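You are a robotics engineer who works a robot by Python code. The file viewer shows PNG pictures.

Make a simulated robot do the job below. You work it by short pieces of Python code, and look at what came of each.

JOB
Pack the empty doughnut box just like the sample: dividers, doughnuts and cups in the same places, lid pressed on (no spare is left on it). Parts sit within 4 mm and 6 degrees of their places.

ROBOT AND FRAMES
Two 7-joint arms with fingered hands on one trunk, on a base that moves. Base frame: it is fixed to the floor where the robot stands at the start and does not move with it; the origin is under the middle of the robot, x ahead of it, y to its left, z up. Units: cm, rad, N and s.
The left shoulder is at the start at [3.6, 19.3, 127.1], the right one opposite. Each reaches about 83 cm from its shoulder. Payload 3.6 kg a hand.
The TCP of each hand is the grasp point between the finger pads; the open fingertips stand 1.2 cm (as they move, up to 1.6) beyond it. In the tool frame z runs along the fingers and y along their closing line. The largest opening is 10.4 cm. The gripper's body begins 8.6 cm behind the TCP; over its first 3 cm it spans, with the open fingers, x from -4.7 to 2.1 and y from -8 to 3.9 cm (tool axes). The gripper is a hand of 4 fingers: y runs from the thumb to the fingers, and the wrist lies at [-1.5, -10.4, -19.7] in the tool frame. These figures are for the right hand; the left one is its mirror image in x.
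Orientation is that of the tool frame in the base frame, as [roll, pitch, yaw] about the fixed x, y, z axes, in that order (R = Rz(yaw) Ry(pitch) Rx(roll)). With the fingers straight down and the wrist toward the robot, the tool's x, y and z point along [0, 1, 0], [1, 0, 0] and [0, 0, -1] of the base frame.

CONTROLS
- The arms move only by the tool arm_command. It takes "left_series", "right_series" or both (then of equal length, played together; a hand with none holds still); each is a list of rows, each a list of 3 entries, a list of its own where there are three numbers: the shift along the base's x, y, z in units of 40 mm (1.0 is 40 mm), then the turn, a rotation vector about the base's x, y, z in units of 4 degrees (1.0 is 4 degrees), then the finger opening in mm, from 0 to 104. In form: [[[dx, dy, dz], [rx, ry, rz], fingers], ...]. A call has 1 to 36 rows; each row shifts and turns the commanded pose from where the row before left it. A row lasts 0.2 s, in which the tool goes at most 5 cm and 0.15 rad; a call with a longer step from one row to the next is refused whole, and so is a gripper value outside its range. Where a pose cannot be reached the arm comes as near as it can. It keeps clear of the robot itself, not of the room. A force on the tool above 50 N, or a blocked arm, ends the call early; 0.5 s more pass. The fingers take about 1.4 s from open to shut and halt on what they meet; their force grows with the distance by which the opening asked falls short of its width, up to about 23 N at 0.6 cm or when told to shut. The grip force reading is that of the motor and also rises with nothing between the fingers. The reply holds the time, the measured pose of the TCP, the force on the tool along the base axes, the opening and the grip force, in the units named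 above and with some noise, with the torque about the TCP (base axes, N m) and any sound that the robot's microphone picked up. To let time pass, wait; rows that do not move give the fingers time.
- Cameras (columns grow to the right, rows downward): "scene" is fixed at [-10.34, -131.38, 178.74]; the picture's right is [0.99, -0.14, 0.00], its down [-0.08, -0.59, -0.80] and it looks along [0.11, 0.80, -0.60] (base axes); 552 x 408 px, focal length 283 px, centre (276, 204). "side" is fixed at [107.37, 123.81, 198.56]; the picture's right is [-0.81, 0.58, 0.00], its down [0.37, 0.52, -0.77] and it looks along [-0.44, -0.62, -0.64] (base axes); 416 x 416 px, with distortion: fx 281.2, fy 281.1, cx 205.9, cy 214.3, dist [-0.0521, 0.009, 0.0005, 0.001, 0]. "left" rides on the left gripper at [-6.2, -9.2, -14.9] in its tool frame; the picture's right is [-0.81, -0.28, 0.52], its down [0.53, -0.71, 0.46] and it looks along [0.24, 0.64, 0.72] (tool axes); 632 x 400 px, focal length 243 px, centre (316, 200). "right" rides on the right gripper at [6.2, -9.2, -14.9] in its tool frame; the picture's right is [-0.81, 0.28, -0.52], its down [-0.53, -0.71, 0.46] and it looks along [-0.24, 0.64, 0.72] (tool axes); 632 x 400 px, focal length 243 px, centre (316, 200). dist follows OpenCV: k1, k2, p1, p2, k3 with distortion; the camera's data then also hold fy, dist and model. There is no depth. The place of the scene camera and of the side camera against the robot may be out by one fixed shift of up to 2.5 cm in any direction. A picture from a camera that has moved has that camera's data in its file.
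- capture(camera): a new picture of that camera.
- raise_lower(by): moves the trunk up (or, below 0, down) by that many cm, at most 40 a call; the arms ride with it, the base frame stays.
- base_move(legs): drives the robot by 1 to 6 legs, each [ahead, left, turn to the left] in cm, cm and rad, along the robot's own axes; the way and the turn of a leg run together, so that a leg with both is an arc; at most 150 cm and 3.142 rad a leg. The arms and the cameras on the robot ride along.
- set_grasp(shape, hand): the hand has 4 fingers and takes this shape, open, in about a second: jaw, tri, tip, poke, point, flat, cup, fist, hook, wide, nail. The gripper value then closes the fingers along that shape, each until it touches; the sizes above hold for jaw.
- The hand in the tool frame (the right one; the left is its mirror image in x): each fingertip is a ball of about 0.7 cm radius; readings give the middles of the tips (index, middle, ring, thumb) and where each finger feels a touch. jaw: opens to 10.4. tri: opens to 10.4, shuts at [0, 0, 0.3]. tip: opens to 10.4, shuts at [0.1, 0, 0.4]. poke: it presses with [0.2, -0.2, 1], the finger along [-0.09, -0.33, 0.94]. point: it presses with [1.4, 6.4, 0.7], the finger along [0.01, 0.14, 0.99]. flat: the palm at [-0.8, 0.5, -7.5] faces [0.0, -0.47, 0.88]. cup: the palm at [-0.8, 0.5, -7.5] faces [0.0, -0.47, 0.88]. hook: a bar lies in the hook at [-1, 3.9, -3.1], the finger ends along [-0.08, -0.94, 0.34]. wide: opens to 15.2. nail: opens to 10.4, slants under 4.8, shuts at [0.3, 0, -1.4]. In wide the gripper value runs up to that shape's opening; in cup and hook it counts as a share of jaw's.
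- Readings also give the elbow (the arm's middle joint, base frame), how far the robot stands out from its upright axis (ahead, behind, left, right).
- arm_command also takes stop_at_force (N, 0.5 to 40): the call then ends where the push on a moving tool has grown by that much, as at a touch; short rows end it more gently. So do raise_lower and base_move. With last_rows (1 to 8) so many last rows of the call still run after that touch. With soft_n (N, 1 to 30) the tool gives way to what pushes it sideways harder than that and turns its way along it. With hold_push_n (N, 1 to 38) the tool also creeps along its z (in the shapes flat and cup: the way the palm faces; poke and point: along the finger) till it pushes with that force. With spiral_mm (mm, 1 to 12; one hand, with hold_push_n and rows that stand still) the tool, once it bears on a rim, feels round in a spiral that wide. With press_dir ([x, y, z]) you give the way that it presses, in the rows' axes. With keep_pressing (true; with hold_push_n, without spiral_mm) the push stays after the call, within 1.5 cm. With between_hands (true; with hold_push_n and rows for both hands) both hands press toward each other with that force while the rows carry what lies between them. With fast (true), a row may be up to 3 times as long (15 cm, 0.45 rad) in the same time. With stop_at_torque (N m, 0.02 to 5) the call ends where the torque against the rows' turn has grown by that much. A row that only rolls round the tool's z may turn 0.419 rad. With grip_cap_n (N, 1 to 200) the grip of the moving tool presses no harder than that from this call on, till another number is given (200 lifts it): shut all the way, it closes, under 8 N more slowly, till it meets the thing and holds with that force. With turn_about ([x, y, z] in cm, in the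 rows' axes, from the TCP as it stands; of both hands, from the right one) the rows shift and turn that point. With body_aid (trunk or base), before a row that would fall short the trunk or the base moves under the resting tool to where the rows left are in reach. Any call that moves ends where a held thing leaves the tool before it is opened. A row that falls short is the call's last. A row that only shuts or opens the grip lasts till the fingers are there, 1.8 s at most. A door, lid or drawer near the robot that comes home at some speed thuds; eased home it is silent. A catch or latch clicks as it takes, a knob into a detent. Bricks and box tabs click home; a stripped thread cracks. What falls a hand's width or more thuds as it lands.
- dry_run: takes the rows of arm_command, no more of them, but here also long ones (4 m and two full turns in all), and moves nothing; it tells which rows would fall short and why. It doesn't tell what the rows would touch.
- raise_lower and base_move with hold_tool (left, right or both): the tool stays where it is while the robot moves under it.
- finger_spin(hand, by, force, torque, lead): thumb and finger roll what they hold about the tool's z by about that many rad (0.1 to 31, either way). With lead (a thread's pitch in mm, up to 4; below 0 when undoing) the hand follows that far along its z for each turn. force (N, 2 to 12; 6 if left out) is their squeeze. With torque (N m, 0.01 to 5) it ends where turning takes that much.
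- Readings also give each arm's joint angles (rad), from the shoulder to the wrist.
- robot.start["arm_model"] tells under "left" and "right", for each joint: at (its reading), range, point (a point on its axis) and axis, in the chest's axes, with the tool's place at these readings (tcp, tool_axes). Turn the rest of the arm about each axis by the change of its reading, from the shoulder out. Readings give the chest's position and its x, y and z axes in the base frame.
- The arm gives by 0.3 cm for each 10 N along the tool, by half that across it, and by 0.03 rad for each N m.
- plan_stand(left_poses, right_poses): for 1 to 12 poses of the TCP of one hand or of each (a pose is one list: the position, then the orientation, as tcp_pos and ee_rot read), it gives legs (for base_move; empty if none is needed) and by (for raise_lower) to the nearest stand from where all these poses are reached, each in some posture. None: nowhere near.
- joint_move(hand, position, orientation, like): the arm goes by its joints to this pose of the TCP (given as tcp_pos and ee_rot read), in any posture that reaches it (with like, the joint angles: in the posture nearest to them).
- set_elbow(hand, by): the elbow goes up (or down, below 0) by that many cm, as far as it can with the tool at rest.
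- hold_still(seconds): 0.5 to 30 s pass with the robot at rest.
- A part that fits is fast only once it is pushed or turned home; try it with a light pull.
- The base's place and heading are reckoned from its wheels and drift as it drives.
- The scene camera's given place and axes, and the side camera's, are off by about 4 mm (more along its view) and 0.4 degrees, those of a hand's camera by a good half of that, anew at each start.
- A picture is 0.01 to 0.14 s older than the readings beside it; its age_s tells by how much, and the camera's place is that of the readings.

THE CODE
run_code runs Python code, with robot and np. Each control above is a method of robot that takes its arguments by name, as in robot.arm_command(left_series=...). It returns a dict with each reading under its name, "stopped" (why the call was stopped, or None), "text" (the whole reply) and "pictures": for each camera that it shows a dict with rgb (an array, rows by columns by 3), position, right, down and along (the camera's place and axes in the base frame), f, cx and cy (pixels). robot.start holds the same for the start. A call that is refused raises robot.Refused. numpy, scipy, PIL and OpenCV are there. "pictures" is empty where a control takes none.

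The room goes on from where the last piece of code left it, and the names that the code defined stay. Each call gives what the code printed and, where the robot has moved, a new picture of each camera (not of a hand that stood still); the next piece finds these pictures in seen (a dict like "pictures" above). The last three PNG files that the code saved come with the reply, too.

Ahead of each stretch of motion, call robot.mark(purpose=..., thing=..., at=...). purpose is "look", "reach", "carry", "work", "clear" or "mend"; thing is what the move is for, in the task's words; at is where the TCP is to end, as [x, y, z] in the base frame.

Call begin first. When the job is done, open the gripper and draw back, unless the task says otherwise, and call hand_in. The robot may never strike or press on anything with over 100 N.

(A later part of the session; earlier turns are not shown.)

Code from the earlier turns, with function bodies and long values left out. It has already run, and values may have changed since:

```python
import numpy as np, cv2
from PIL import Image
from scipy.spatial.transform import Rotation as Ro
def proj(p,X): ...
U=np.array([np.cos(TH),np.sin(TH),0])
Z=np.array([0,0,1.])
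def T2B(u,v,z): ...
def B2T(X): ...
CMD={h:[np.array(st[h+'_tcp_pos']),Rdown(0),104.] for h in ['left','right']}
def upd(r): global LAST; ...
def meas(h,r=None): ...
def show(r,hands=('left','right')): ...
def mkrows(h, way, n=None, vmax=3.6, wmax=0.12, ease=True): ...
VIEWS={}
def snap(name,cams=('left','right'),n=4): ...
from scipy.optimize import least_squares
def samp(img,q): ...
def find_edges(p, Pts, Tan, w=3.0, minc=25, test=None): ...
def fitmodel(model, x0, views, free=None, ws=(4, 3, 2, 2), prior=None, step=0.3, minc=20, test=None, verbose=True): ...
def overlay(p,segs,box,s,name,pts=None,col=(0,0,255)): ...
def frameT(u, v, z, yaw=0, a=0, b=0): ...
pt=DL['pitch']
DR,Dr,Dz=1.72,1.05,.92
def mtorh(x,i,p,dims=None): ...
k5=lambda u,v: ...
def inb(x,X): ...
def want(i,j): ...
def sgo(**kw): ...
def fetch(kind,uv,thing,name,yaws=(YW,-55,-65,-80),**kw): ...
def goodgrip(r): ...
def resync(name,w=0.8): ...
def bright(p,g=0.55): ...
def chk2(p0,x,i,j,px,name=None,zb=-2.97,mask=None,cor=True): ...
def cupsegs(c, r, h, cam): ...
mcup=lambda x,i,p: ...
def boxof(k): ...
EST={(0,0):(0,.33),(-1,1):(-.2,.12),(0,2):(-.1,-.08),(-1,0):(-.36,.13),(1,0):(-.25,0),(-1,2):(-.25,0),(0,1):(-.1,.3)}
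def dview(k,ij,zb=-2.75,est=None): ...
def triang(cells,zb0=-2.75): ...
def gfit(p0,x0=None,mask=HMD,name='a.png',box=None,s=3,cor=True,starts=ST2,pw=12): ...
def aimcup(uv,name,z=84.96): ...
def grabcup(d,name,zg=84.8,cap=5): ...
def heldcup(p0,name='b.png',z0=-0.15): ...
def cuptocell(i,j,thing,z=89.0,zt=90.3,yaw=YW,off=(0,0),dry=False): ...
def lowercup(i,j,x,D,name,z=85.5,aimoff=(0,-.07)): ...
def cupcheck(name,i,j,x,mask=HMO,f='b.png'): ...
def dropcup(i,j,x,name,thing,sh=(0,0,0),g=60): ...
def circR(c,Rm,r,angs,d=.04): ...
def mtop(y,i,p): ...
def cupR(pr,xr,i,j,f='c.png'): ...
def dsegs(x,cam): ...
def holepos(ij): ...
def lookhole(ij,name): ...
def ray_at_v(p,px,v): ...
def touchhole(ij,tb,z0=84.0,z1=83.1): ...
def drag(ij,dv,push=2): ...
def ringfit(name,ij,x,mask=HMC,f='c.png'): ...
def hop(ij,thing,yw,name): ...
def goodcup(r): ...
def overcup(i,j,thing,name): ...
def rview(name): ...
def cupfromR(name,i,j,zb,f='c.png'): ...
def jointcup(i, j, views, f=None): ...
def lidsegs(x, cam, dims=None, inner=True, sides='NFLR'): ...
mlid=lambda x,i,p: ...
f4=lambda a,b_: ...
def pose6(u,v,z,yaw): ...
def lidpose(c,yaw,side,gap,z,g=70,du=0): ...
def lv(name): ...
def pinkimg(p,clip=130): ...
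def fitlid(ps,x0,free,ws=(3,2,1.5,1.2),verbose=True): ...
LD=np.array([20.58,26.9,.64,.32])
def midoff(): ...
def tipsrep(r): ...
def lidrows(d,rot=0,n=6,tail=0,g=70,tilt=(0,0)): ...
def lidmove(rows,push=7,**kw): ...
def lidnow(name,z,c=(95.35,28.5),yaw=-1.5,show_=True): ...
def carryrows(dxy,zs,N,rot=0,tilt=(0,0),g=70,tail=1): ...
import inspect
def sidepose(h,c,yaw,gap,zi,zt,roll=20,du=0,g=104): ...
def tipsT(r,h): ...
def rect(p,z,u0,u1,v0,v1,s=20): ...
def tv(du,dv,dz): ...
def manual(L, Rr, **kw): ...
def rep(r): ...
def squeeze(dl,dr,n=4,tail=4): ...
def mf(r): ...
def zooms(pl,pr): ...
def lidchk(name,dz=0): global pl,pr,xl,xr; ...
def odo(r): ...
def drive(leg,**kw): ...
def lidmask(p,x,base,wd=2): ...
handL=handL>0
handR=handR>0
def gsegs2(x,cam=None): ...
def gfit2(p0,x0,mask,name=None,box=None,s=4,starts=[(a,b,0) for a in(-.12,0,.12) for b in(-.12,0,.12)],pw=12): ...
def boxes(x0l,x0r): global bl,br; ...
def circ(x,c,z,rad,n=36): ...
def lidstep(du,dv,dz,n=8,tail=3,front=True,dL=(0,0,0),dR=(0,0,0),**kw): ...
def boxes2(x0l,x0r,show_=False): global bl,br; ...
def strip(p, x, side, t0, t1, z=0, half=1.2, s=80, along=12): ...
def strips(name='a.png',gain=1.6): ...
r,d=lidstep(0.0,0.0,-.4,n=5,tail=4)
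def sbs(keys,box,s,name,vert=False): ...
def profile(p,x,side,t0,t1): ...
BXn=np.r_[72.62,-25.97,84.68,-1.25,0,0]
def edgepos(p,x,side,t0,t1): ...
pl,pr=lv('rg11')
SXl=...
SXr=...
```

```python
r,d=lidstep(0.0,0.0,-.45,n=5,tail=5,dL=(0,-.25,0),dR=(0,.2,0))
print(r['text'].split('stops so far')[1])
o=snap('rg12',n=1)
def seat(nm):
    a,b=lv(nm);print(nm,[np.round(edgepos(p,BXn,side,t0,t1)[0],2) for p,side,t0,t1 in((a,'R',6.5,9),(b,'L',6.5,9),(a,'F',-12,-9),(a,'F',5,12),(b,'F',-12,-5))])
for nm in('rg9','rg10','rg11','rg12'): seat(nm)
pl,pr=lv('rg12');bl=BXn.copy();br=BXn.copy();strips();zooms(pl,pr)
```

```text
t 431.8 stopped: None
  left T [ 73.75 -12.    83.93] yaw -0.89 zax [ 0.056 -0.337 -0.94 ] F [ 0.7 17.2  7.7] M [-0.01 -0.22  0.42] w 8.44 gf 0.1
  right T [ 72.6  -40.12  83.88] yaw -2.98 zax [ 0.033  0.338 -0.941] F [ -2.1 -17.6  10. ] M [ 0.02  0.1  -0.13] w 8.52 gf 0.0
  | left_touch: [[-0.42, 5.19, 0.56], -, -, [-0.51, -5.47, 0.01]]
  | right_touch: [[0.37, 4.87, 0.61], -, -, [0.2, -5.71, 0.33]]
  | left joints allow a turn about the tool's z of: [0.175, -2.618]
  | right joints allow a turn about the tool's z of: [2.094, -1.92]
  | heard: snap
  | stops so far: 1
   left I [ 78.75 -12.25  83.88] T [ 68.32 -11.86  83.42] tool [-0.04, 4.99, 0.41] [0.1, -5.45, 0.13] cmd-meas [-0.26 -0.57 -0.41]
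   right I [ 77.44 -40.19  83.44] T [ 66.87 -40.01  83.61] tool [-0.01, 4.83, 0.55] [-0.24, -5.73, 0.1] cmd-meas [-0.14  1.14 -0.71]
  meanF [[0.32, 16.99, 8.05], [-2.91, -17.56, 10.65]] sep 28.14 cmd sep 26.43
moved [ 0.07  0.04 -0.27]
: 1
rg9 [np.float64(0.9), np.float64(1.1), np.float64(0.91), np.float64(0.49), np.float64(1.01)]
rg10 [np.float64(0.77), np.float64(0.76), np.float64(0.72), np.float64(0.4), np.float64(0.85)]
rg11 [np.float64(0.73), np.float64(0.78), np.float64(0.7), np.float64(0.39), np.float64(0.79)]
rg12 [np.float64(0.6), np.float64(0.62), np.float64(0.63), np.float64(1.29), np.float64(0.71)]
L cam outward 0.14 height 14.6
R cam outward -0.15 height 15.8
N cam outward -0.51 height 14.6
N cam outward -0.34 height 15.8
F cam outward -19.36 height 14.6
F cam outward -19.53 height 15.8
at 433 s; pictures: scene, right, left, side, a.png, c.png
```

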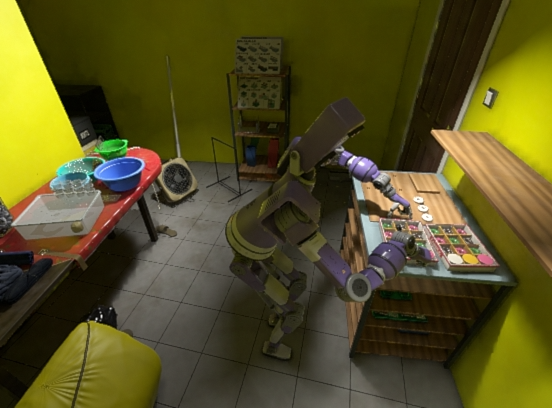

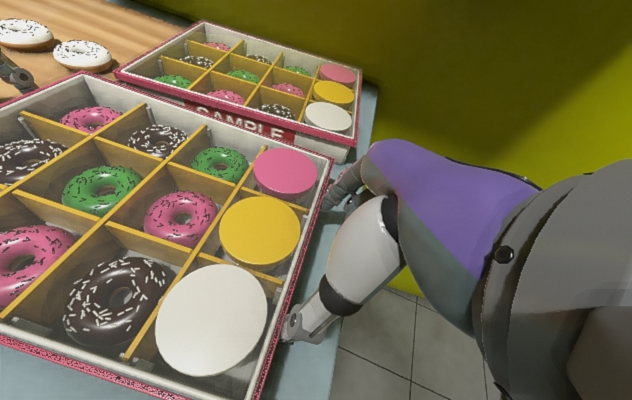

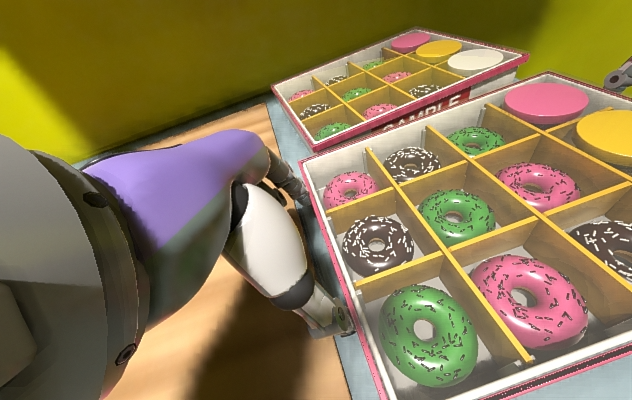

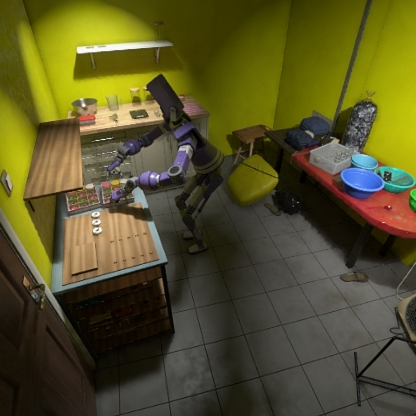

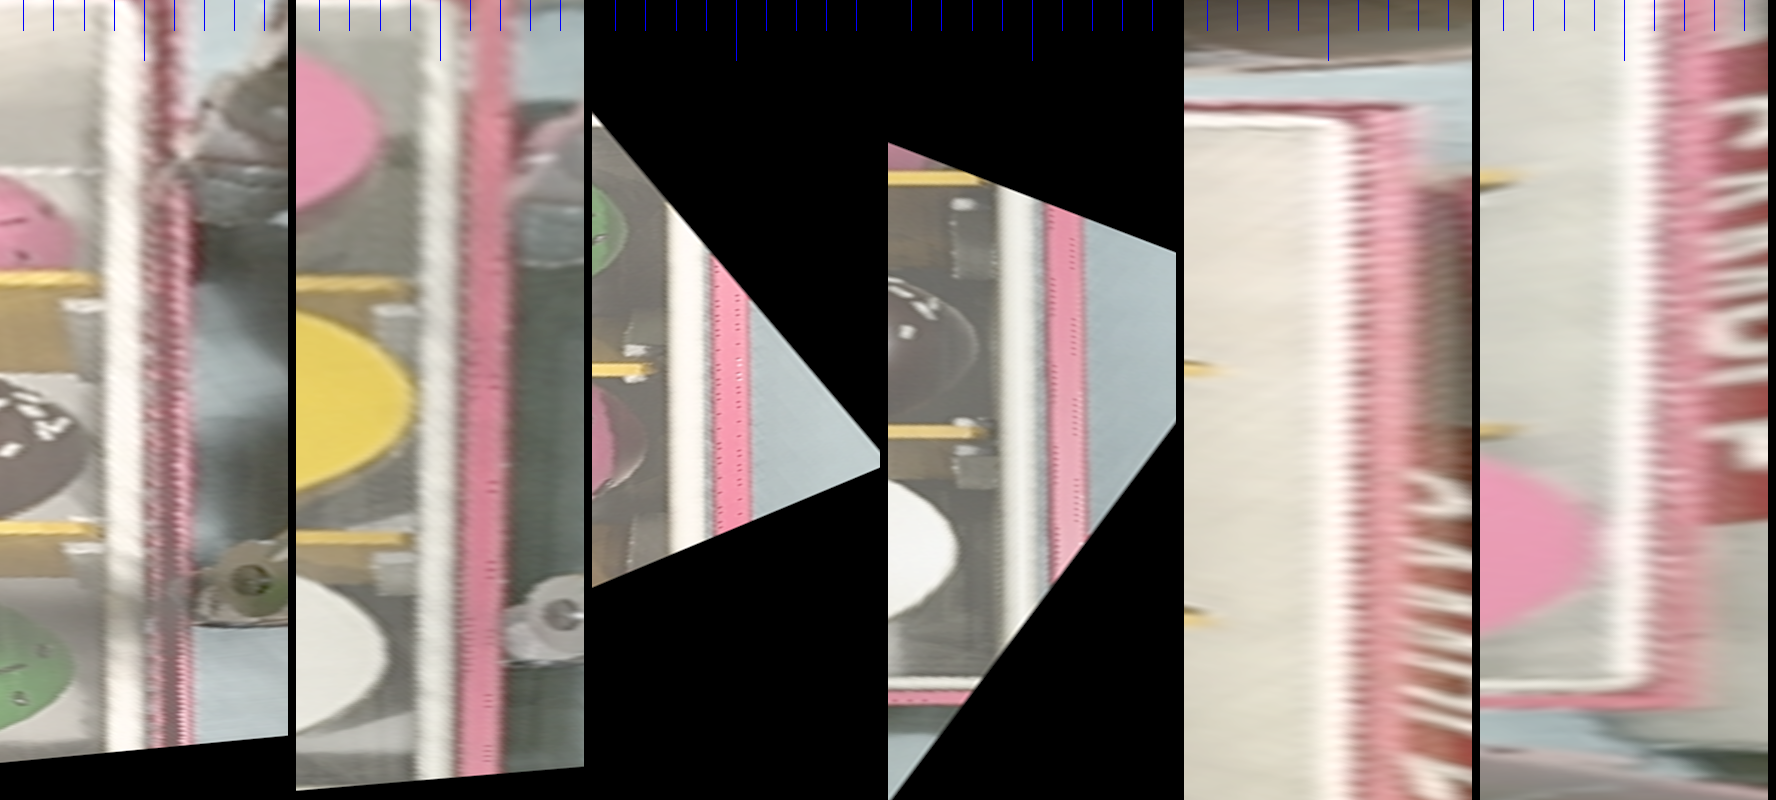

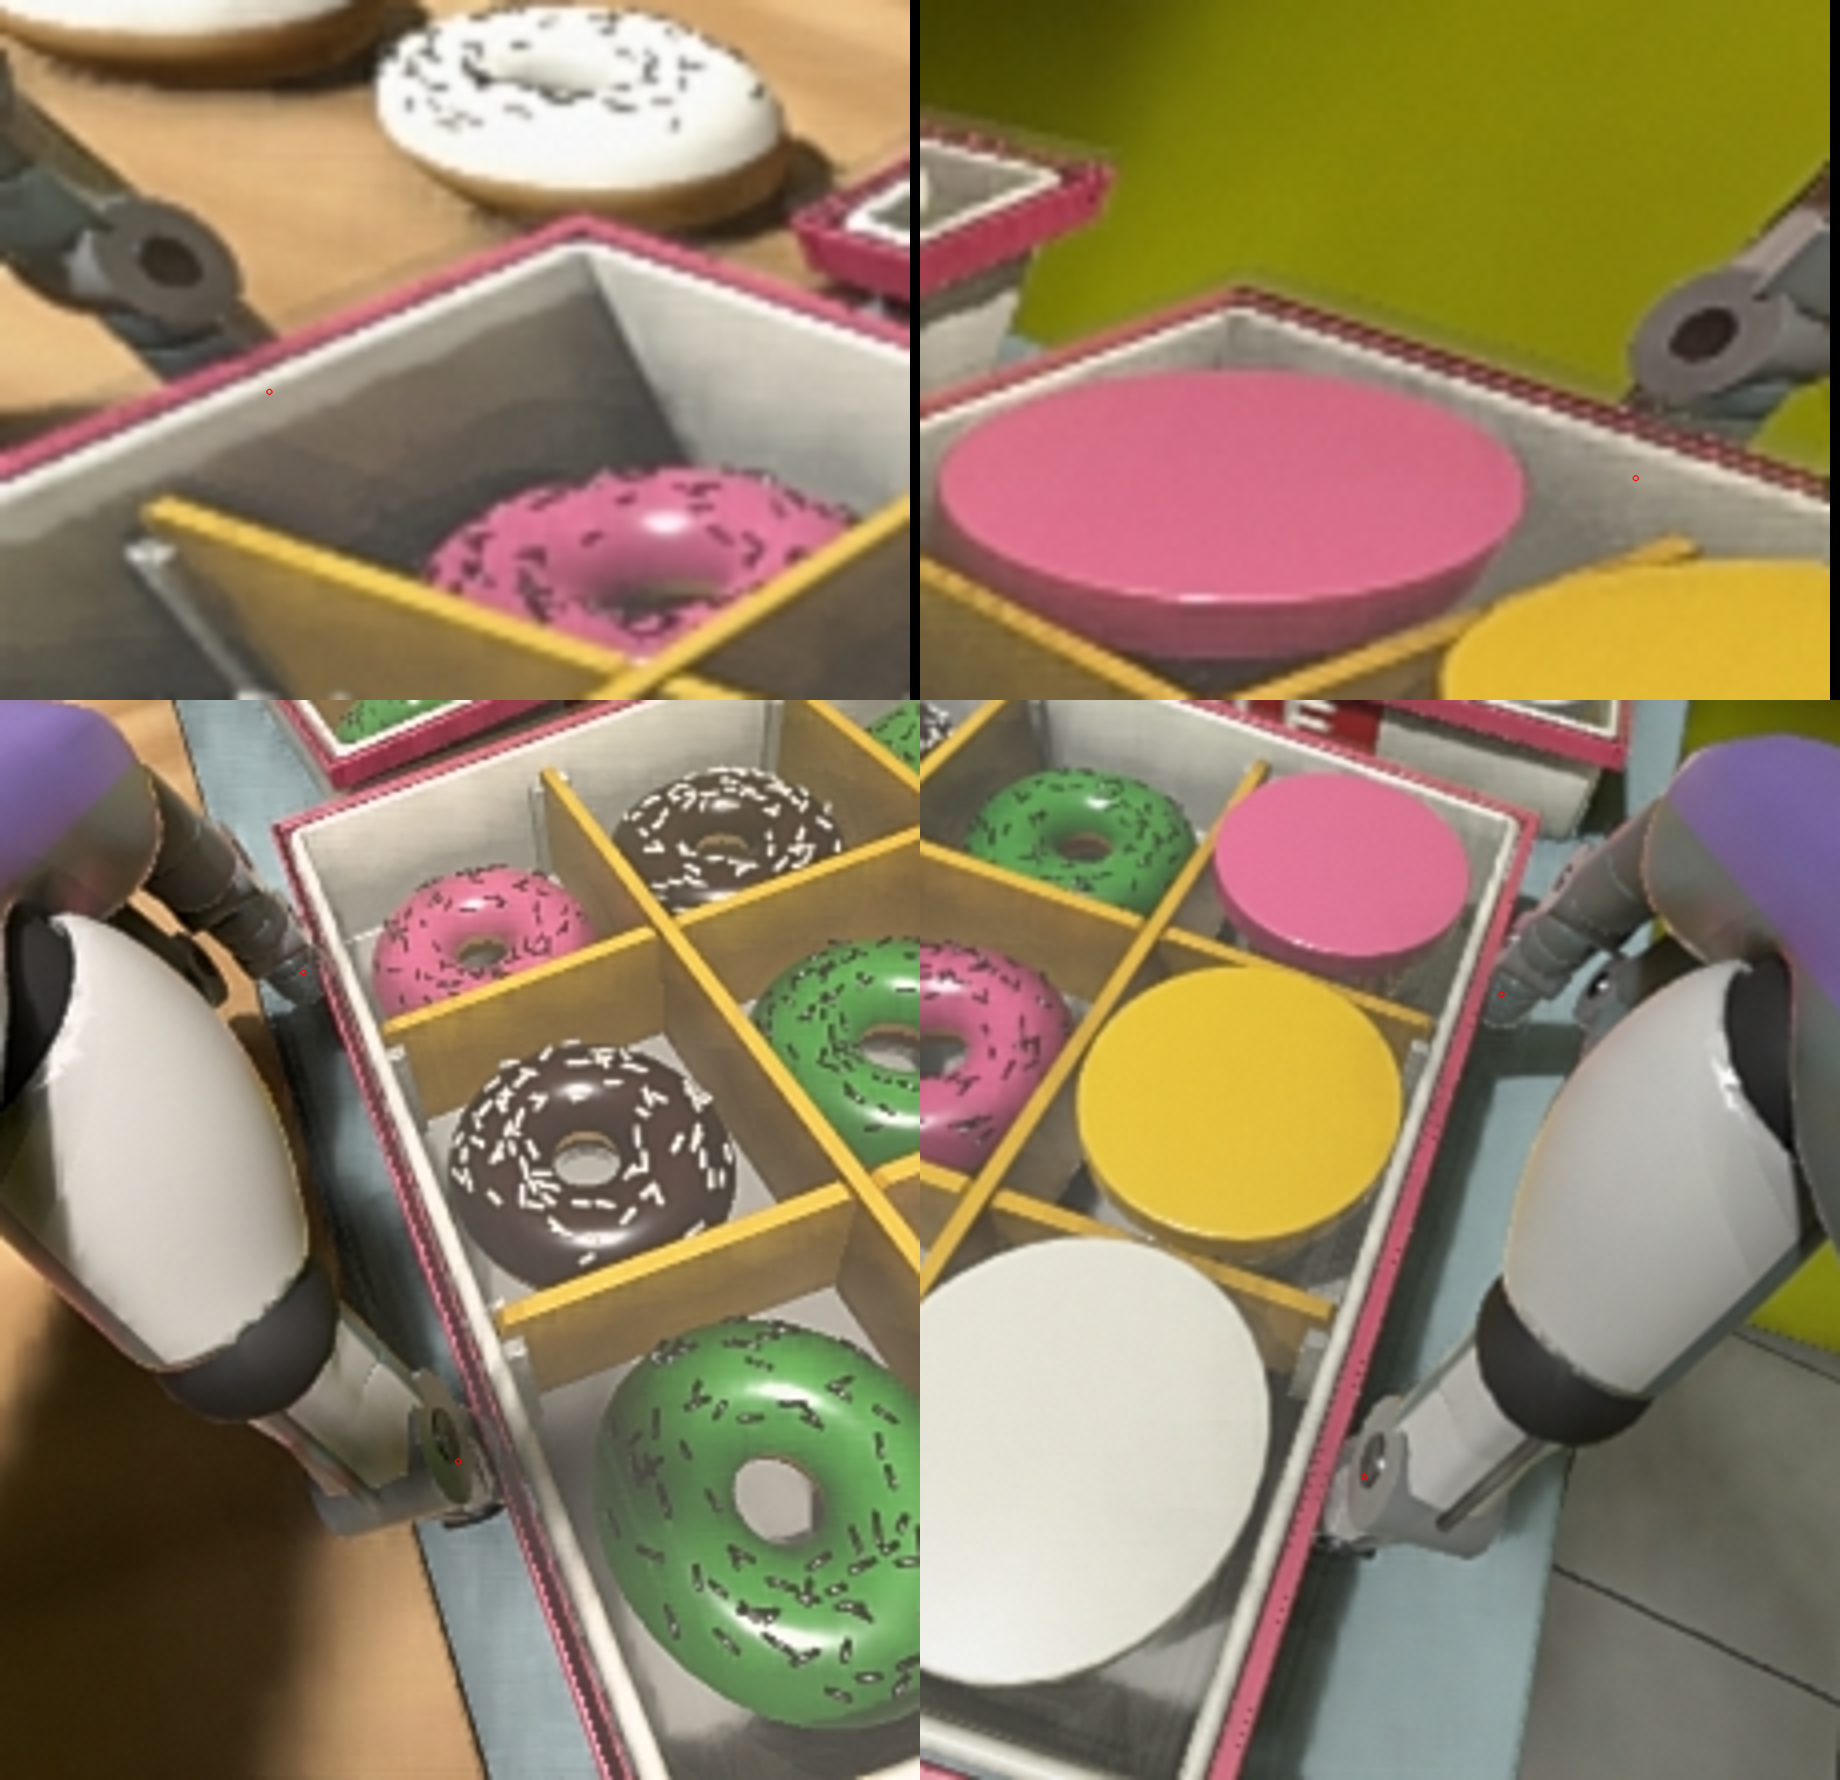

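```python
robot.mark(purpose='work',thing='lid',at=[float(a) for a in meas('left')[0]+.3*Z])
z0=[meas(h)[0][2] for h in('left','right')]
r,d=lidstep(0,0,0,n=7,tail=5,front=False,dL=(0,.25,.80),dR=(-.1,-.2,1.02))
o=snap('rg13',n=1);seat('rg13')
```

```text
t 436.5 stopped: None
  left T [ 73.69 -11.91  83.99] yaw -1.13 zax [ 0.042 -0.336 -0.941] F [ 1.7 12.4 -2. ] M [ 0.01 -0.06  0.34] w 8.34 gf 0.0
  right T [ 72.41 -40.09  83.96] yaw -3.01 zax [ 0.027  0.333 -0.942] F [ -1.6 -11.4  -4.2] M [-0.06 -0.09 -0.2 ] w 8.61 gf 0.1
  | left_touch: [[-0.42, 5.23, 0.75], -, -, [-0.57, -5.48, 0.29]]
  | right_touch: [[0.52, 4.84, 0.63], -, -, [0.24, -5.62, 0.31]]
  | left joints allow a turn about the tool's z of: [0.175, -2.618]
  | right joints allow a turn about the tool's z of: [2.094, -1.92]
  | stops so far: 1
   left I [ 78.54 -12.18  83.88] T [ 68.26 -11.75  83.55] tool [-0.04, 4.84, 0.4] [0.1, -5.45, 0.13] cmd-meas [-0.21 -0.41  0.33]
   right I [ 77.38 -40.02  83.55] T [ 66.83 -40.03  83.68] tool [0.16, 4.95, 0.54] [-0.29, -5.58, 0.13] cmd-meas [-0.06  0.91  0.23]
  meanF [[1.37, 12.23, -2.23], [-1.12, -12.16, -3.82]] sep 28.21 cmd sep 26.89
moved [-0.12  0.06  0.07]
rg13 [np.float64(0.66), np.float64(0.53), np.float64(0.62), np.float64(0.47), np.float64(0.6)]
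at 438 s; pictures: scene, side
```

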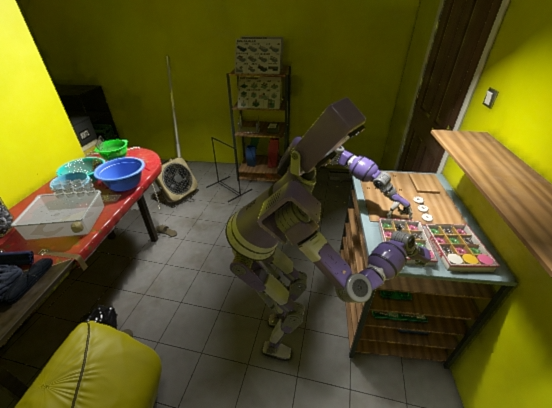

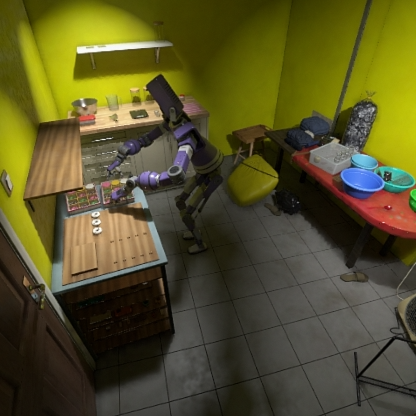

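```python
def off(h,du,dv,dz,roll=0):
    p,R,g=CMD[h];return (p+T2B(du,dv,dz),Ro.from_rotvec(U*np.radians(roll)).as_matrix()@R,104)
wl=[off('left',-1,3.0,4,3),off('left',-10,5,13,12)];wr=[off('right',-1,-3.0,4,-3),off('right',-10,-5,13,-12)]
sav={h:list(CMD[h]) for h in CMD}
L0=[(0,.12,-.15),(0,.2,-.1),(0,.3,0),(0,.45,0),(0,.6,.1)];R0=[(0,-.12,-.25),(0,-.2,-.14),(0,-.3,0),(0,-.45,0),(0,-.6,.1)]
for h,rows in(('left',L0),('right',R0)): CMD[h][0]=CMD[h][0]+T2B(*np.sum(rows,0))
N=9
ser={h+'_series':[[tv(*a),[0,0,0],104.] for a in rows]+mkrows(h,w,N,2.5,.12,True) for h,rows,w in(('left',L0,wl),('right',R0,wr))}
for h in CMD: CMD[h]=sav[h]
dr=robot.dry_run(**ser);print(dr['text'].split('\n')[0])
if 'every row is in reach' in dr['text']:
    robot.mark(purpose='clear',thing='lid',at=[float(a) for a in wl[-1][0]])
    r=upd(robot.arm_command(**ser));show(r)
    CMD['left']=list(wl[-1]);CMD['right']=list(wr[-1])
    o=snap('fin',n=2)
    Image.fromarray(o['left']['rgb']).resize((1264,800),Image.LANCZOS).save('a.png');Image.fromarray(o['right']['rgb']).resize((1264,800),Image.LANCZOS).save('b.png')
```

```text
every row is in reach
t 443.2 stopped: None
  left T [63.71 -7.65 97.33] yaw -2.43 zax [ 0.04  -0.142 -0.989] F [0.2 0.3 0.4] M [ 0.03 -0.   -0.01] w 9.15 gf 0.1
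  right T [ 62.33 -44.39  97.11] yaw -2.25 zax [ 0.029  0.142 -0.99 ] F [-0.1  0.3  0.6] M [ 0.01  0.   -0.01] w 10.38 gf 0.2
  | left joints allow a turn about the tool's z of: [3.491, -2.269]
  | right joints allow a turn about the tool's z of: [1.745, -4.014]
  | stops so far: 1
at 445 s; pictures: scene, right, left, side, a.png, b.png
```

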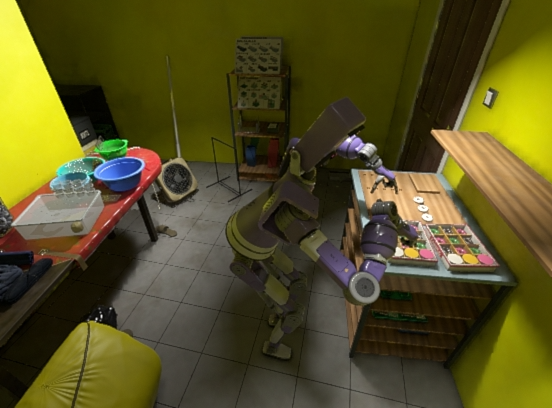

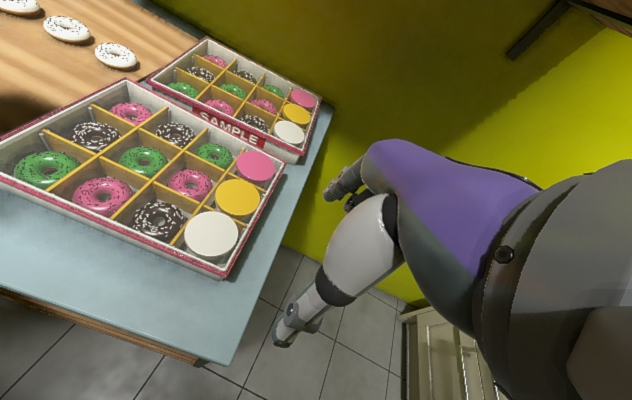

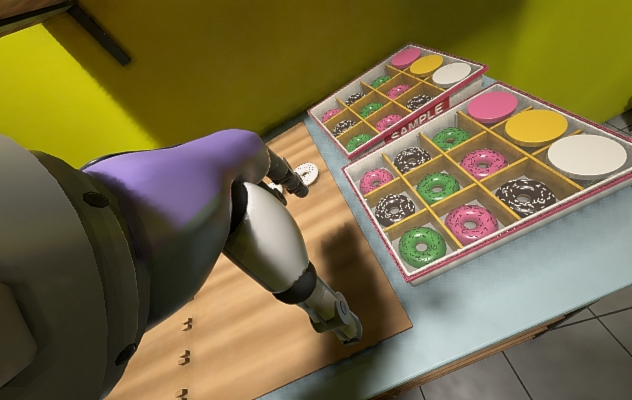

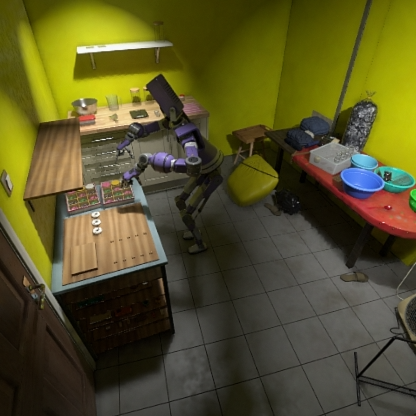

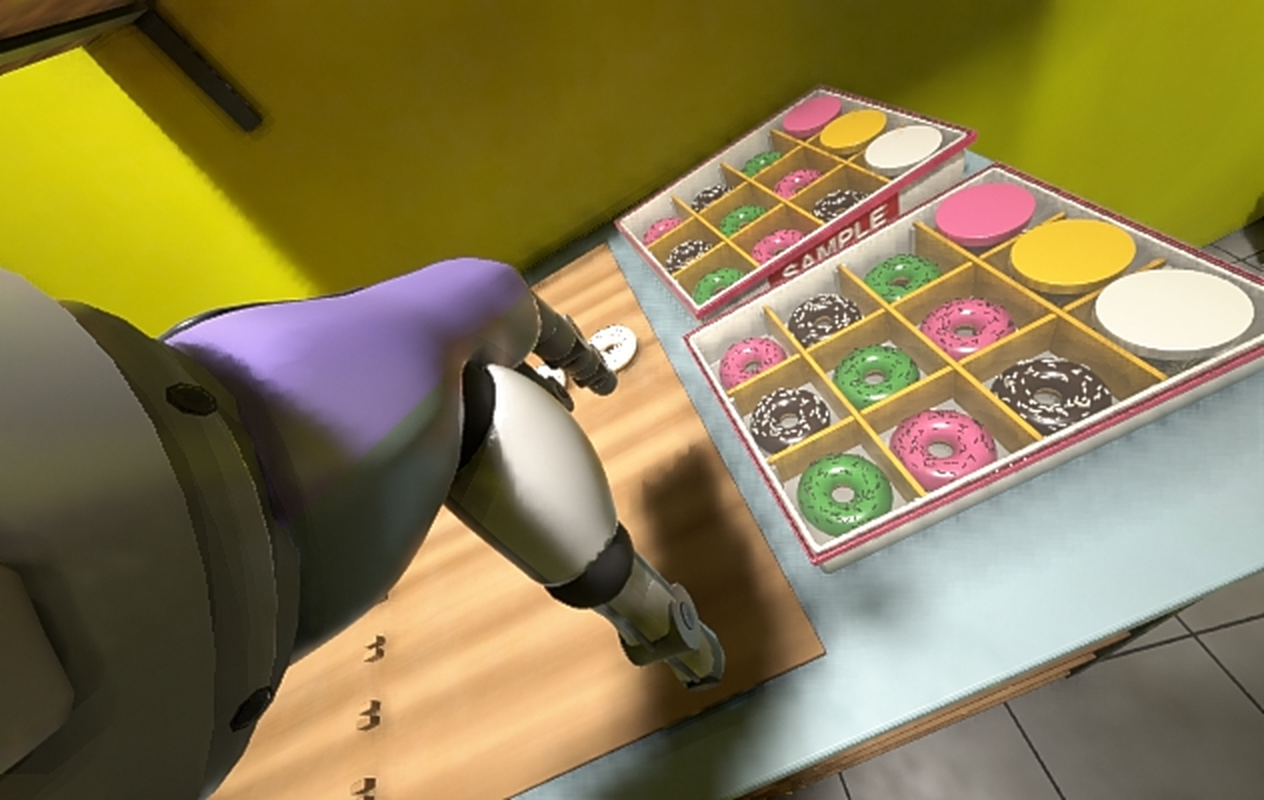

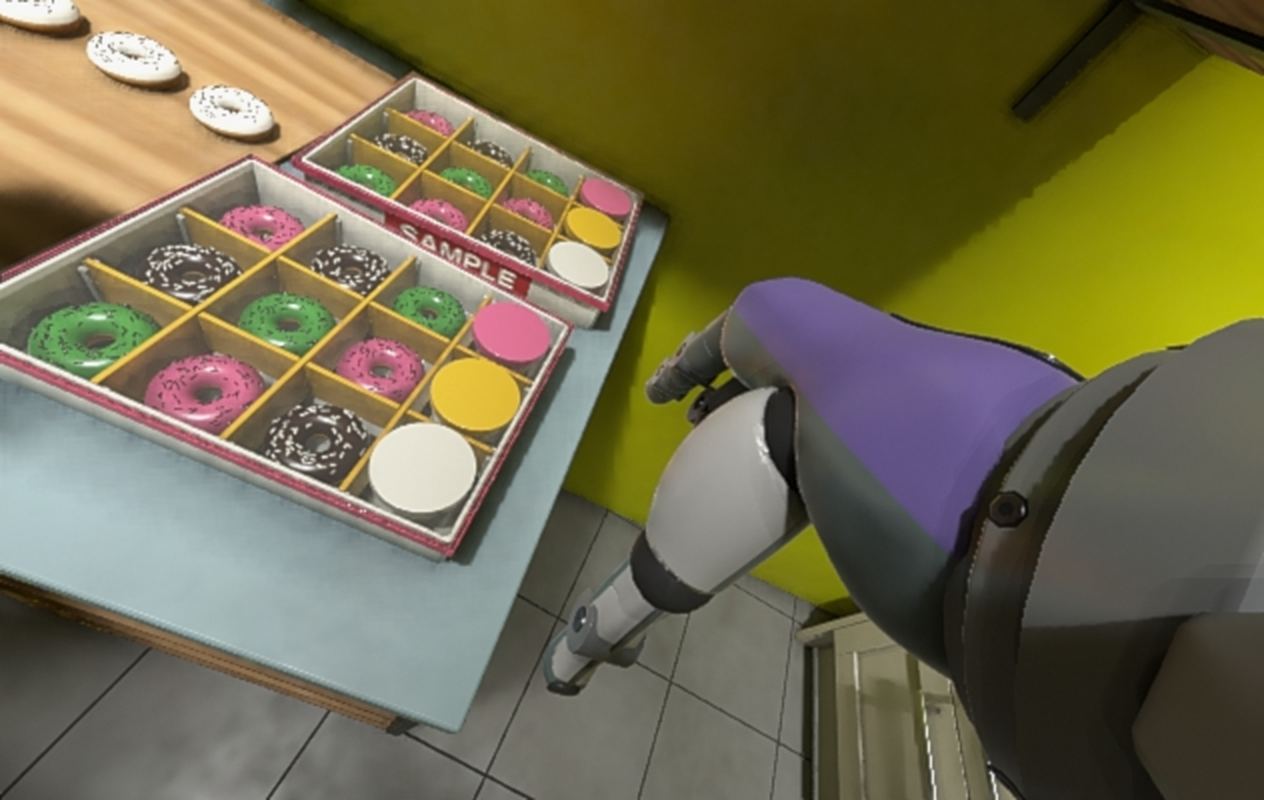

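```python
pl,pr=lv('fin');st=[(a,b,0) for a in(-.3,-.15,0,.15,.3) for b in(-.3,-.15,0,.15,.3)]
bl=gfit2(pl,BXn,handL,None,starts=st);br=gfit2(pr,BXn,handR,None,starts=st)
SG={0:gsegs2(bl),1:gsegs2(br)}
for i in(-1,0,1):
    for j in(0,1,2):
        out=[]
        for k,(p0,x,m) in enumerate(((pl,bl,handL),(pr,br,handR))):
            p=bright(dict(p0));p['mask']=m;o_,R_=frameT(*x[:6]);zb=-2.75
            c=np.r_[want(i,j)+np.array(EST[(i,j)],float),zb]
            y_=fitmodel(mtorh,[*B2T(o_+R_@c),DR,Dr,Dz],[p],free=[0,1],ws=(1.5,1.2,1.),step=.2,minc=6,verbose=False)
            e=inb(x,T2B(*y_[:3]));out.append(('LR'[k],(e[:2]-want(i,j)).round(2).tolist()));SG[k]+=mtorh(y_,0,p)
        print((i,j),out)
for i in(-1,0,1):
    ps=[dict(pl,mask=handL),dict(pr,mask=handR)];xs=[bl,br]
    y_=fitmodel(lambda y,k,p:circ(xs[k],y[:2],y[2],y[3]),[*want(i,3),-.3,2.8],ps,free=[0,1,2,3],ws=(3,2,1.5,1.2),step=.3,minc=8,verbose=False)
    print('cup',i,(y_[:2]-want(i,3)).round(2),y_[2:].round(2))
    for k in(0,1): SG[k]+=circ(xs[k],y_[:2],y_[2],y_[3])
print('seat',[np.round(edgepos(p,x,side,t0,t1)[:2],2).tolist() for p,x,side,t0,t1 in((pl,bl,'R',2,9),(pr,br,'L',-6,9),(pl,bl,'F',-12,-9),(pr,br,'F',-12,-7))])
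overlay(pl,SG[0],(330,70,632,295),5,'a.png');overlay(pr,SG[1],(0,65,302,290),5,'b.png')
```

```text
box [ 72.722 -26.116  84.706  -1.271  -0.01    0.095] inl 595 / 972
box [ 72.602 -26.082  84.85   -1.36    0.073  -0.489] inl 615 / 965
(-1, 0) [('L', [0.01, -0.07]), ('R', [0.01, -0.01])]
(-1, 1) [('L', [-0.2, 0.14]), ('R', [-0.23, 0.16])]
(-1, 2) [('L', [-0.33, 0.12]), ('R', [-0.33, 0.05])]
(0, 0) [('L', [-0.01, 0.15]), ('R', [-0.14, 0.09])]
(0, 1) [('L', [-0.08, 0.11]), ('R', [-0.12, 0.18])]
(0, 2) [('L', [-0.13, -0.05]), ('R', [-0.19, -0.06])]
(1, 0) [('L', [-0.47, 0.03]), ('R', [-0.38, -0.0])]
(1, 1) [('L', [0.06, 0.03]), ('R', [-0.07, 0.12])]
(1, 2) [('L', [0.13, 0.16]), ('R', [-0.02, 0.14])]
cup -1 [0.13 0.07] [-0.01  2.95]
cup 0 [-0.07 -0.16] [-0.01  2.94]
cup 1 [0.13 0.15] [-0.04  2.94]
seat [[0.59, 1.01], [0.54, 1.03], [0.57, 0.95], [0.73, 0.95]]
at 445 s; pictures: a.png, b.png
```

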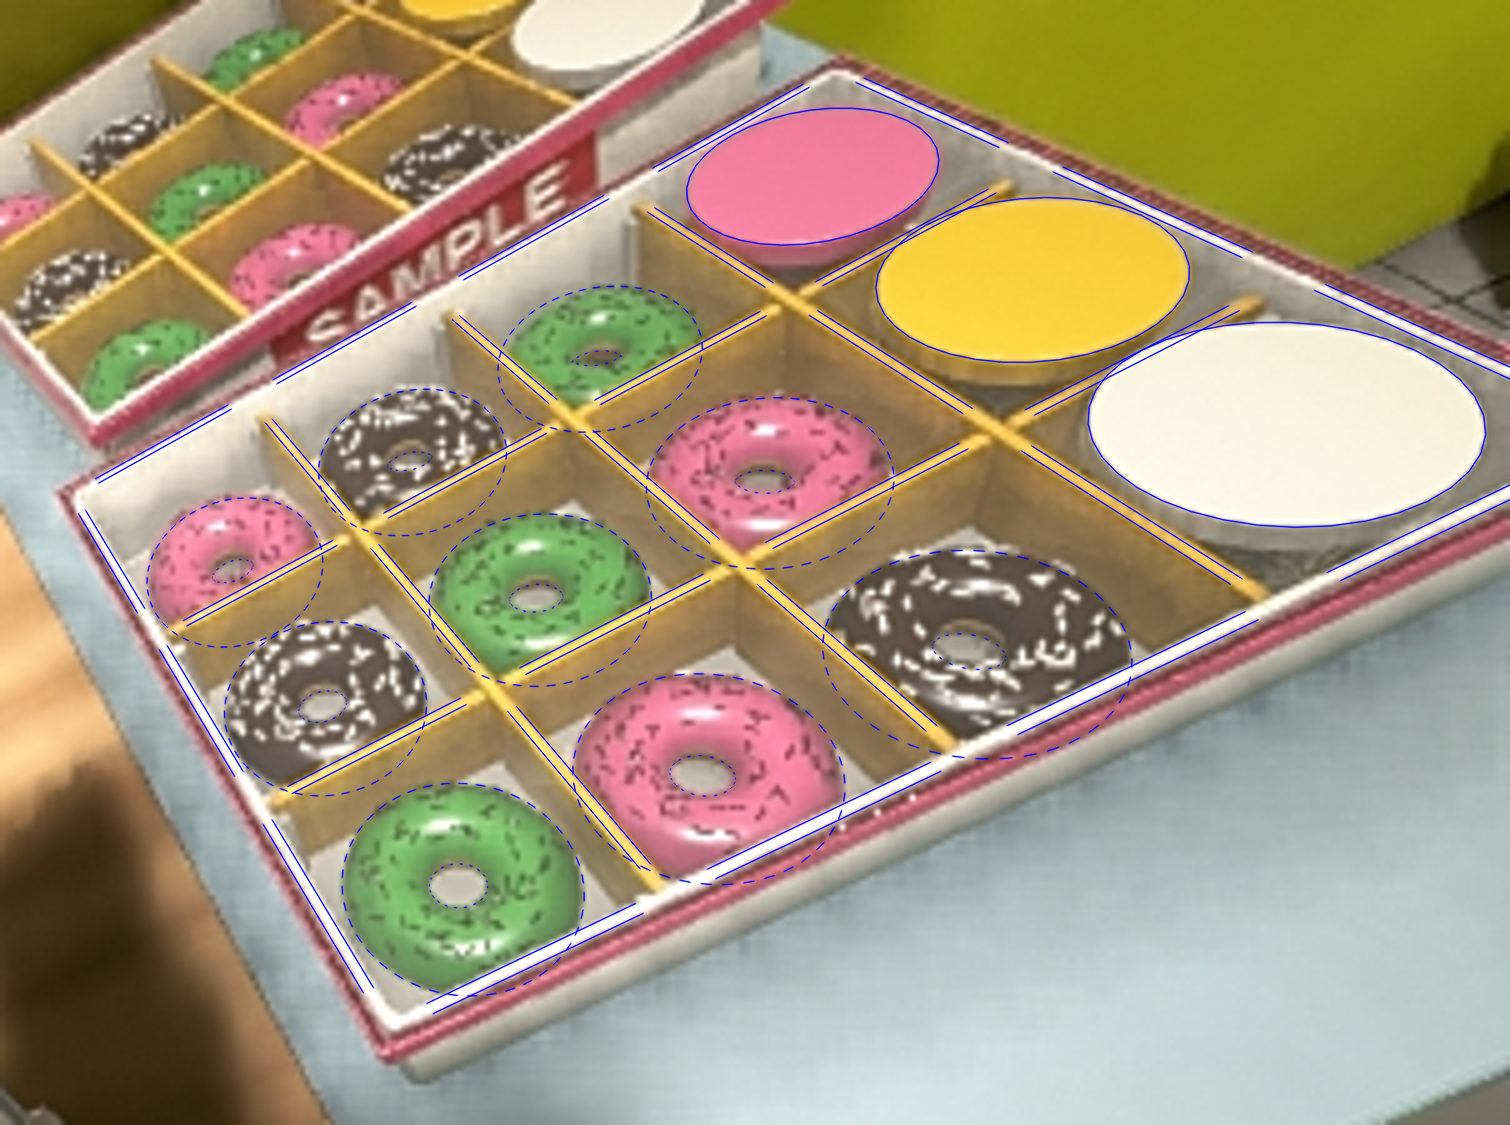

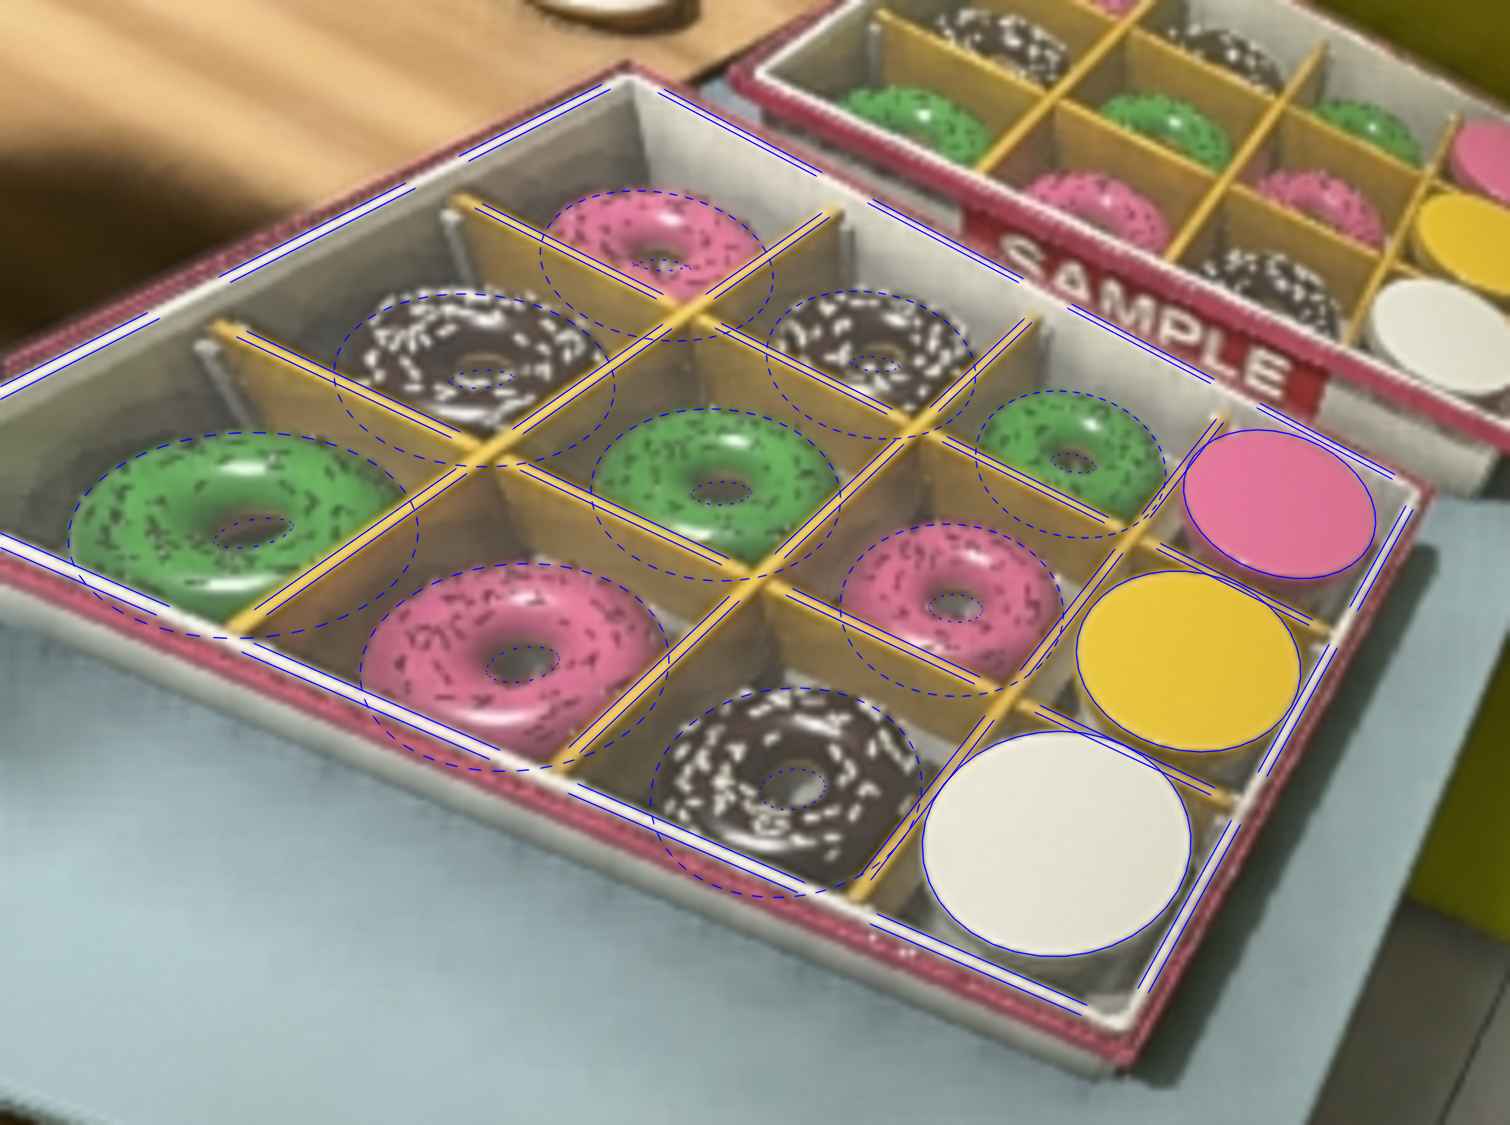

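```python
print(DR,Dr,Dz)
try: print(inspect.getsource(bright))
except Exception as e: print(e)
def lidmask2(p,x):
    return lidmask(p,np.r_[x[:2],x[2],x[3:6],LD],None,1)
def bestbox(p,hand,x0,lidx=None):
    m=hand|(lidmask(p,lidx,None,1) if lidx is not None else False)
    q=dict(p);q['mask']=m;best=None;mdl=lambda x,i,p:gsegs2(x)
    for a in(-.24,-.12,0,.12,.24):
        for b in(-.24,-.12,0,.12,.24):
            xs=np.array(x0,float);xs[:2]+=(a,b)
            x=fitmodel(mdl,xs,[q],free=[0,1,2,3],ws=(1.5,1.2),minc=6,verbose=False)
            # score: divider tops must be bright yellow along their centre lines
            o_,R_=frameT(*x[:6]);Pc=[]
            for aa in(-pt/2,pt/2): Pc+=[o_+R_@np.array([aa,c,-.5]) for c in np.arange(-12,6,.3)]
            for cc in(-pt,0,pt): Pc+=[o_+R_@np.array([a_,cc,-.5]) for a_ in np.arange(-9,9,.3)]
            uv=proj(q,np.array(Pc));ok=(uv[:,0]>2)&(uv[:,0]<630)&(uv[:,1]>2)&(uv[:,1]<398)
            col=samp(q['rgb'],uv[ok]);sc=np.mean(col[:,0]+col[:,1]-col[:,2])
            if best is None or sc>best[0]: best=(sc,x)
    x=fitmodel(mdl,best[1],[q],ws=(1.0,),minc=6,prior=lambda x:np.repeat(x[4:6],6),verbose=False)
    return x,m
BV={}
for nm in('rg7','rg8','rg9','rg12','rg13','fin'):
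    a,b=lv(nm)
    for k,p,hand in(('L',a,handL),('R',b,handR)):
        x0=BXn.copy()
        if nm=='rg7' and k=='R': x0[1]=-26.2
        x,m=bestbox(p,hand,x0);BV[nm+k]=(p,x,m);print(nm+k,x.round(2))
```

```text
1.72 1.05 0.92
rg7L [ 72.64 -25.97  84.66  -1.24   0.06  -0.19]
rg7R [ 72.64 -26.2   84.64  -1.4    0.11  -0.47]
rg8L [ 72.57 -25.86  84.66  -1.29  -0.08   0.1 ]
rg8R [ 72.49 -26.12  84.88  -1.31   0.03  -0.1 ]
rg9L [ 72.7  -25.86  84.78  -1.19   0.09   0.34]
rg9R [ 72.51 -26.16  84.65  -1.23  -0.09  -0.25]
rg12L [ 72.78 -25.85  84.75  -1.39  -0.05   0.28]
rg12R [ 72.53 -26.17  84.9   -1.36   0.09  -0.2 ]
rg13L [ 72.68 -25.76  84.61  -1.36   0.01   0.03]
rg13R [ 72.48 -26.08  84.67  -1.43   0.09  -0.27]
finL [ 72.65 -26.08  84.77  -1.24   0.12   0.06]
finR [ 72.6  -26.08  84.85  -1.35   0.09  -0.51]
at 445 s; pictures: none, as the robot has not moved
```

```python
def dpts(key,ij,e):
    p,x,m=BV[key];o_,R_=frameT(*x[:6]);c=o_+R_@np.r_[want(*ij)+e[:2],e[2]]
    S_=mtorh(np.r_[B2T(c),DR,Dr,Dz],0,p);A=np.array([s_[0] for s_ in S_]);B=np.array([s_[1] for s_ in S_])
    Pm=(A+B)/2;T_=(B-A)/(np.linalg.norm(B-A,axis=1)[:,None]+1e-9)
    Pb=(Pm-o_)@R_;cb=R_.T@(p['position']-o_);vis=np.isfinite(Pm).all(1)&(np.linalg.norm(B-A,axis=1)>1e-4)
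    t=Pb+(cb-Pb)*((-.5-Pb[:,2])/(cb[2]-Pb[:,2]))[:,None];vis&=np.abs(t[:,:2]-want(*ij)).max(1)<3.235-.12-.3
    t=Pb+(cb-Pb)*((0-Pb[:,2])/(cb[2]-Pb[:,2]))[:,None];vis&=(abs(t[:,0])<9.685-.3)&(abs(t[:,1])<12.885-.3)
    return Pm,T_,vis
def dfit(keys,ij,e0,freez=False):
    e=np.array(e0,float)
    for w in(2.5,1.8,1.3):
        ob=[]
        for k in keys:
            p=bright(dict(BV[k][0]));p['mask']=BV[k][2];Pm,T_,vis=dpts(k,ij,e);f,n,ok=find_edges(p,np.nan_to_num(Pm),np.nan_to_num(T_,nan=1)+1e-9,w,6);ob.append((f,n,ok&vis))
        if sum(o[2].sum() for o in ob)<12: return None
        def res(y):
            ee=np.r_[y[:2],y[2] if freez else e[2]]
            return np.concatenate([((proj(BV[k][0],dpts(k,ij,ee)[0])-f)*n).sum(1)[ok] for k,(f,n,ok) in zip(keys,ob)])
        s=least_squares(res,e if freez else e[:2],loss='cauchy',f_scale=.4);e[:len(s.x)]=s.x
    return e
for ij in((1,0),(-1,2),(-1,1),(0,1),(-1,0)):
    e0=np.r_[np.array(EST[ij],float),-2.75];print(ij)
    print('  ',[(k,None if (e:=dfit([k],ij,e0)) is None else e[:2].round(2).tolist()) for k in BV])
    for nm,ks in(('before',['rg7L','rg7R','rg8L','rg8R','rg9L','rg9R']),('after',['rg12L','rg12R','rg13L','rg13R','finL','finR'])):
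        print('  ',nm,dfit(ks,ij,e0,True).round(2))
ims=[]
for k in('rg7L','rg13L','finL','finR'):
    p,x,m=BV[k];e=dfit([k],(1,0),np.r_[-.26,.03,-2.75]);Pm,T_,vis=dpts(k,(1,0),e);q=proj(p,Pm).mean(0).astype(int)
    overlay(p,gsegs2(x),(q[0]-36,q[1]-36,q[0]+36,q[1]+36),10,'t1.png',pts=Pm[vis]);ims.append(np.array(Image.open('t1.png')))
import os;os.remove('t1.png')
Image.fromarray(np.vstack([np.hstack(ims[:2]),np.hstack(ims[2:])])).save('a.png')
```

```text
(1, 0)
   [('rg7L', [-0.27, -0.06]), ('rg7R', [-0.21, 0.02]), ('rg8L', [-0.46, 0.01]), ('rg8R', [-0.25, 0.08]), ('rg9L', [-0.46, -0.02]), ('rg9R', [-0.29, -0.03]), ('rg12L', [-0.47, -0.06]), ('rg12R', [-0.19, 0.08]), ('rg13L', [-0.44, -0.02]), ('rg13R', [-0.25, 0.02]), ('finL', [-0.5, -0.01]), ('finR', [-0.4, 0.01])]
   before [-0.33 -0.06 -2.71]
   after [-0.47 -0.07 -2.65]
(-1, 2)
   [('rg7L', [-0.27, 0.0]), ('rg7R', [-0.22, 0.06]), ('rg8L', [-0.19, 0.01]), ('rg8R', [-0.17, 0.05]), ('rg9L', [-0.16, -0.02]), ('rg9R', [-0.16, 0.0]), ('rg12L', [-0.27, 0.0]), ('rg12R', [-0.17, 0.0]), ('rg13L', [-0.2, 0.04]), ('rg13R', [-0.24, 0.0]), ('finL', [-0.28, 0.15]), ('finR', [-0.32, 0.07])]
   before [-0.2   0.03 -2.74]
   after [-0.21  0.07 -2.85]
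(-1, 1)
   [('rg7L', [-0.14, 0.11]), ('rg7R', [-0.13, 0.2]), ('rg8L', [-0.1, 0.05]), ('rg8R', [-0.09, 0.25]), ('rg9L', [-0.11, 0.15]), ('rg9R', [-0.1, 0.21]), ('rg12L', [-0.09, 0.12]), ('rg12R', [-0.13, 0.19]), ('rg13L', [-0.11, 0.09]), ('rg13R', [-0.18, 0.2]), ('finL', [-0.25, 0.23]), ('finR', [-0.21, 0.16])]
   before [-0.14  0.16 -2.69]
   after [-0.15  0.17 -2.71]
(0, 1)
   [('rg7L', [0.01, 0.06]), ('rg7R', [0.01, 0.12]), ('rg8L', [-0.05, 0.09]), ('rg8R', [-0.01, 0.12]), ('rg9L', [-0.16, 0.12]), ('rg9R', [-0.01, 0.07]), ('rg12L', [-0.01, -0.03]), ('rg12R', [-0.03, 0.07]), ('rg13L', [0.0, -0.02]), ('rg13R', [-0.05, 0.11]), ('finL', [-0.09, 0.1]), ('finR', [-0.11, 0.16])]
   before [-0.    0.1  -2.75]
   after [-0.09  0.06 -2.72]
(-1, 0)
   [('rg7L', [0.05, -0.05]), ('rg7R', None), ('rg8L', [0.08, -0.14]), ('rg8R', None), ('rg9L', [0.11, -0.12]), ('rg9R', None), ('rg12L', [0.11, -0.19]), ('rg12R', None), ('rg13L', [0.09, -0.15]), ('rg13R', None), ('finL', [0.02, -0.08]), ('finR', [0.01, -0.01])]
   before [ 0.1  -0.14 -2.88]
   after [ 0.1  -0.16 -2.86]
at 445 s; pictures: a.png
```

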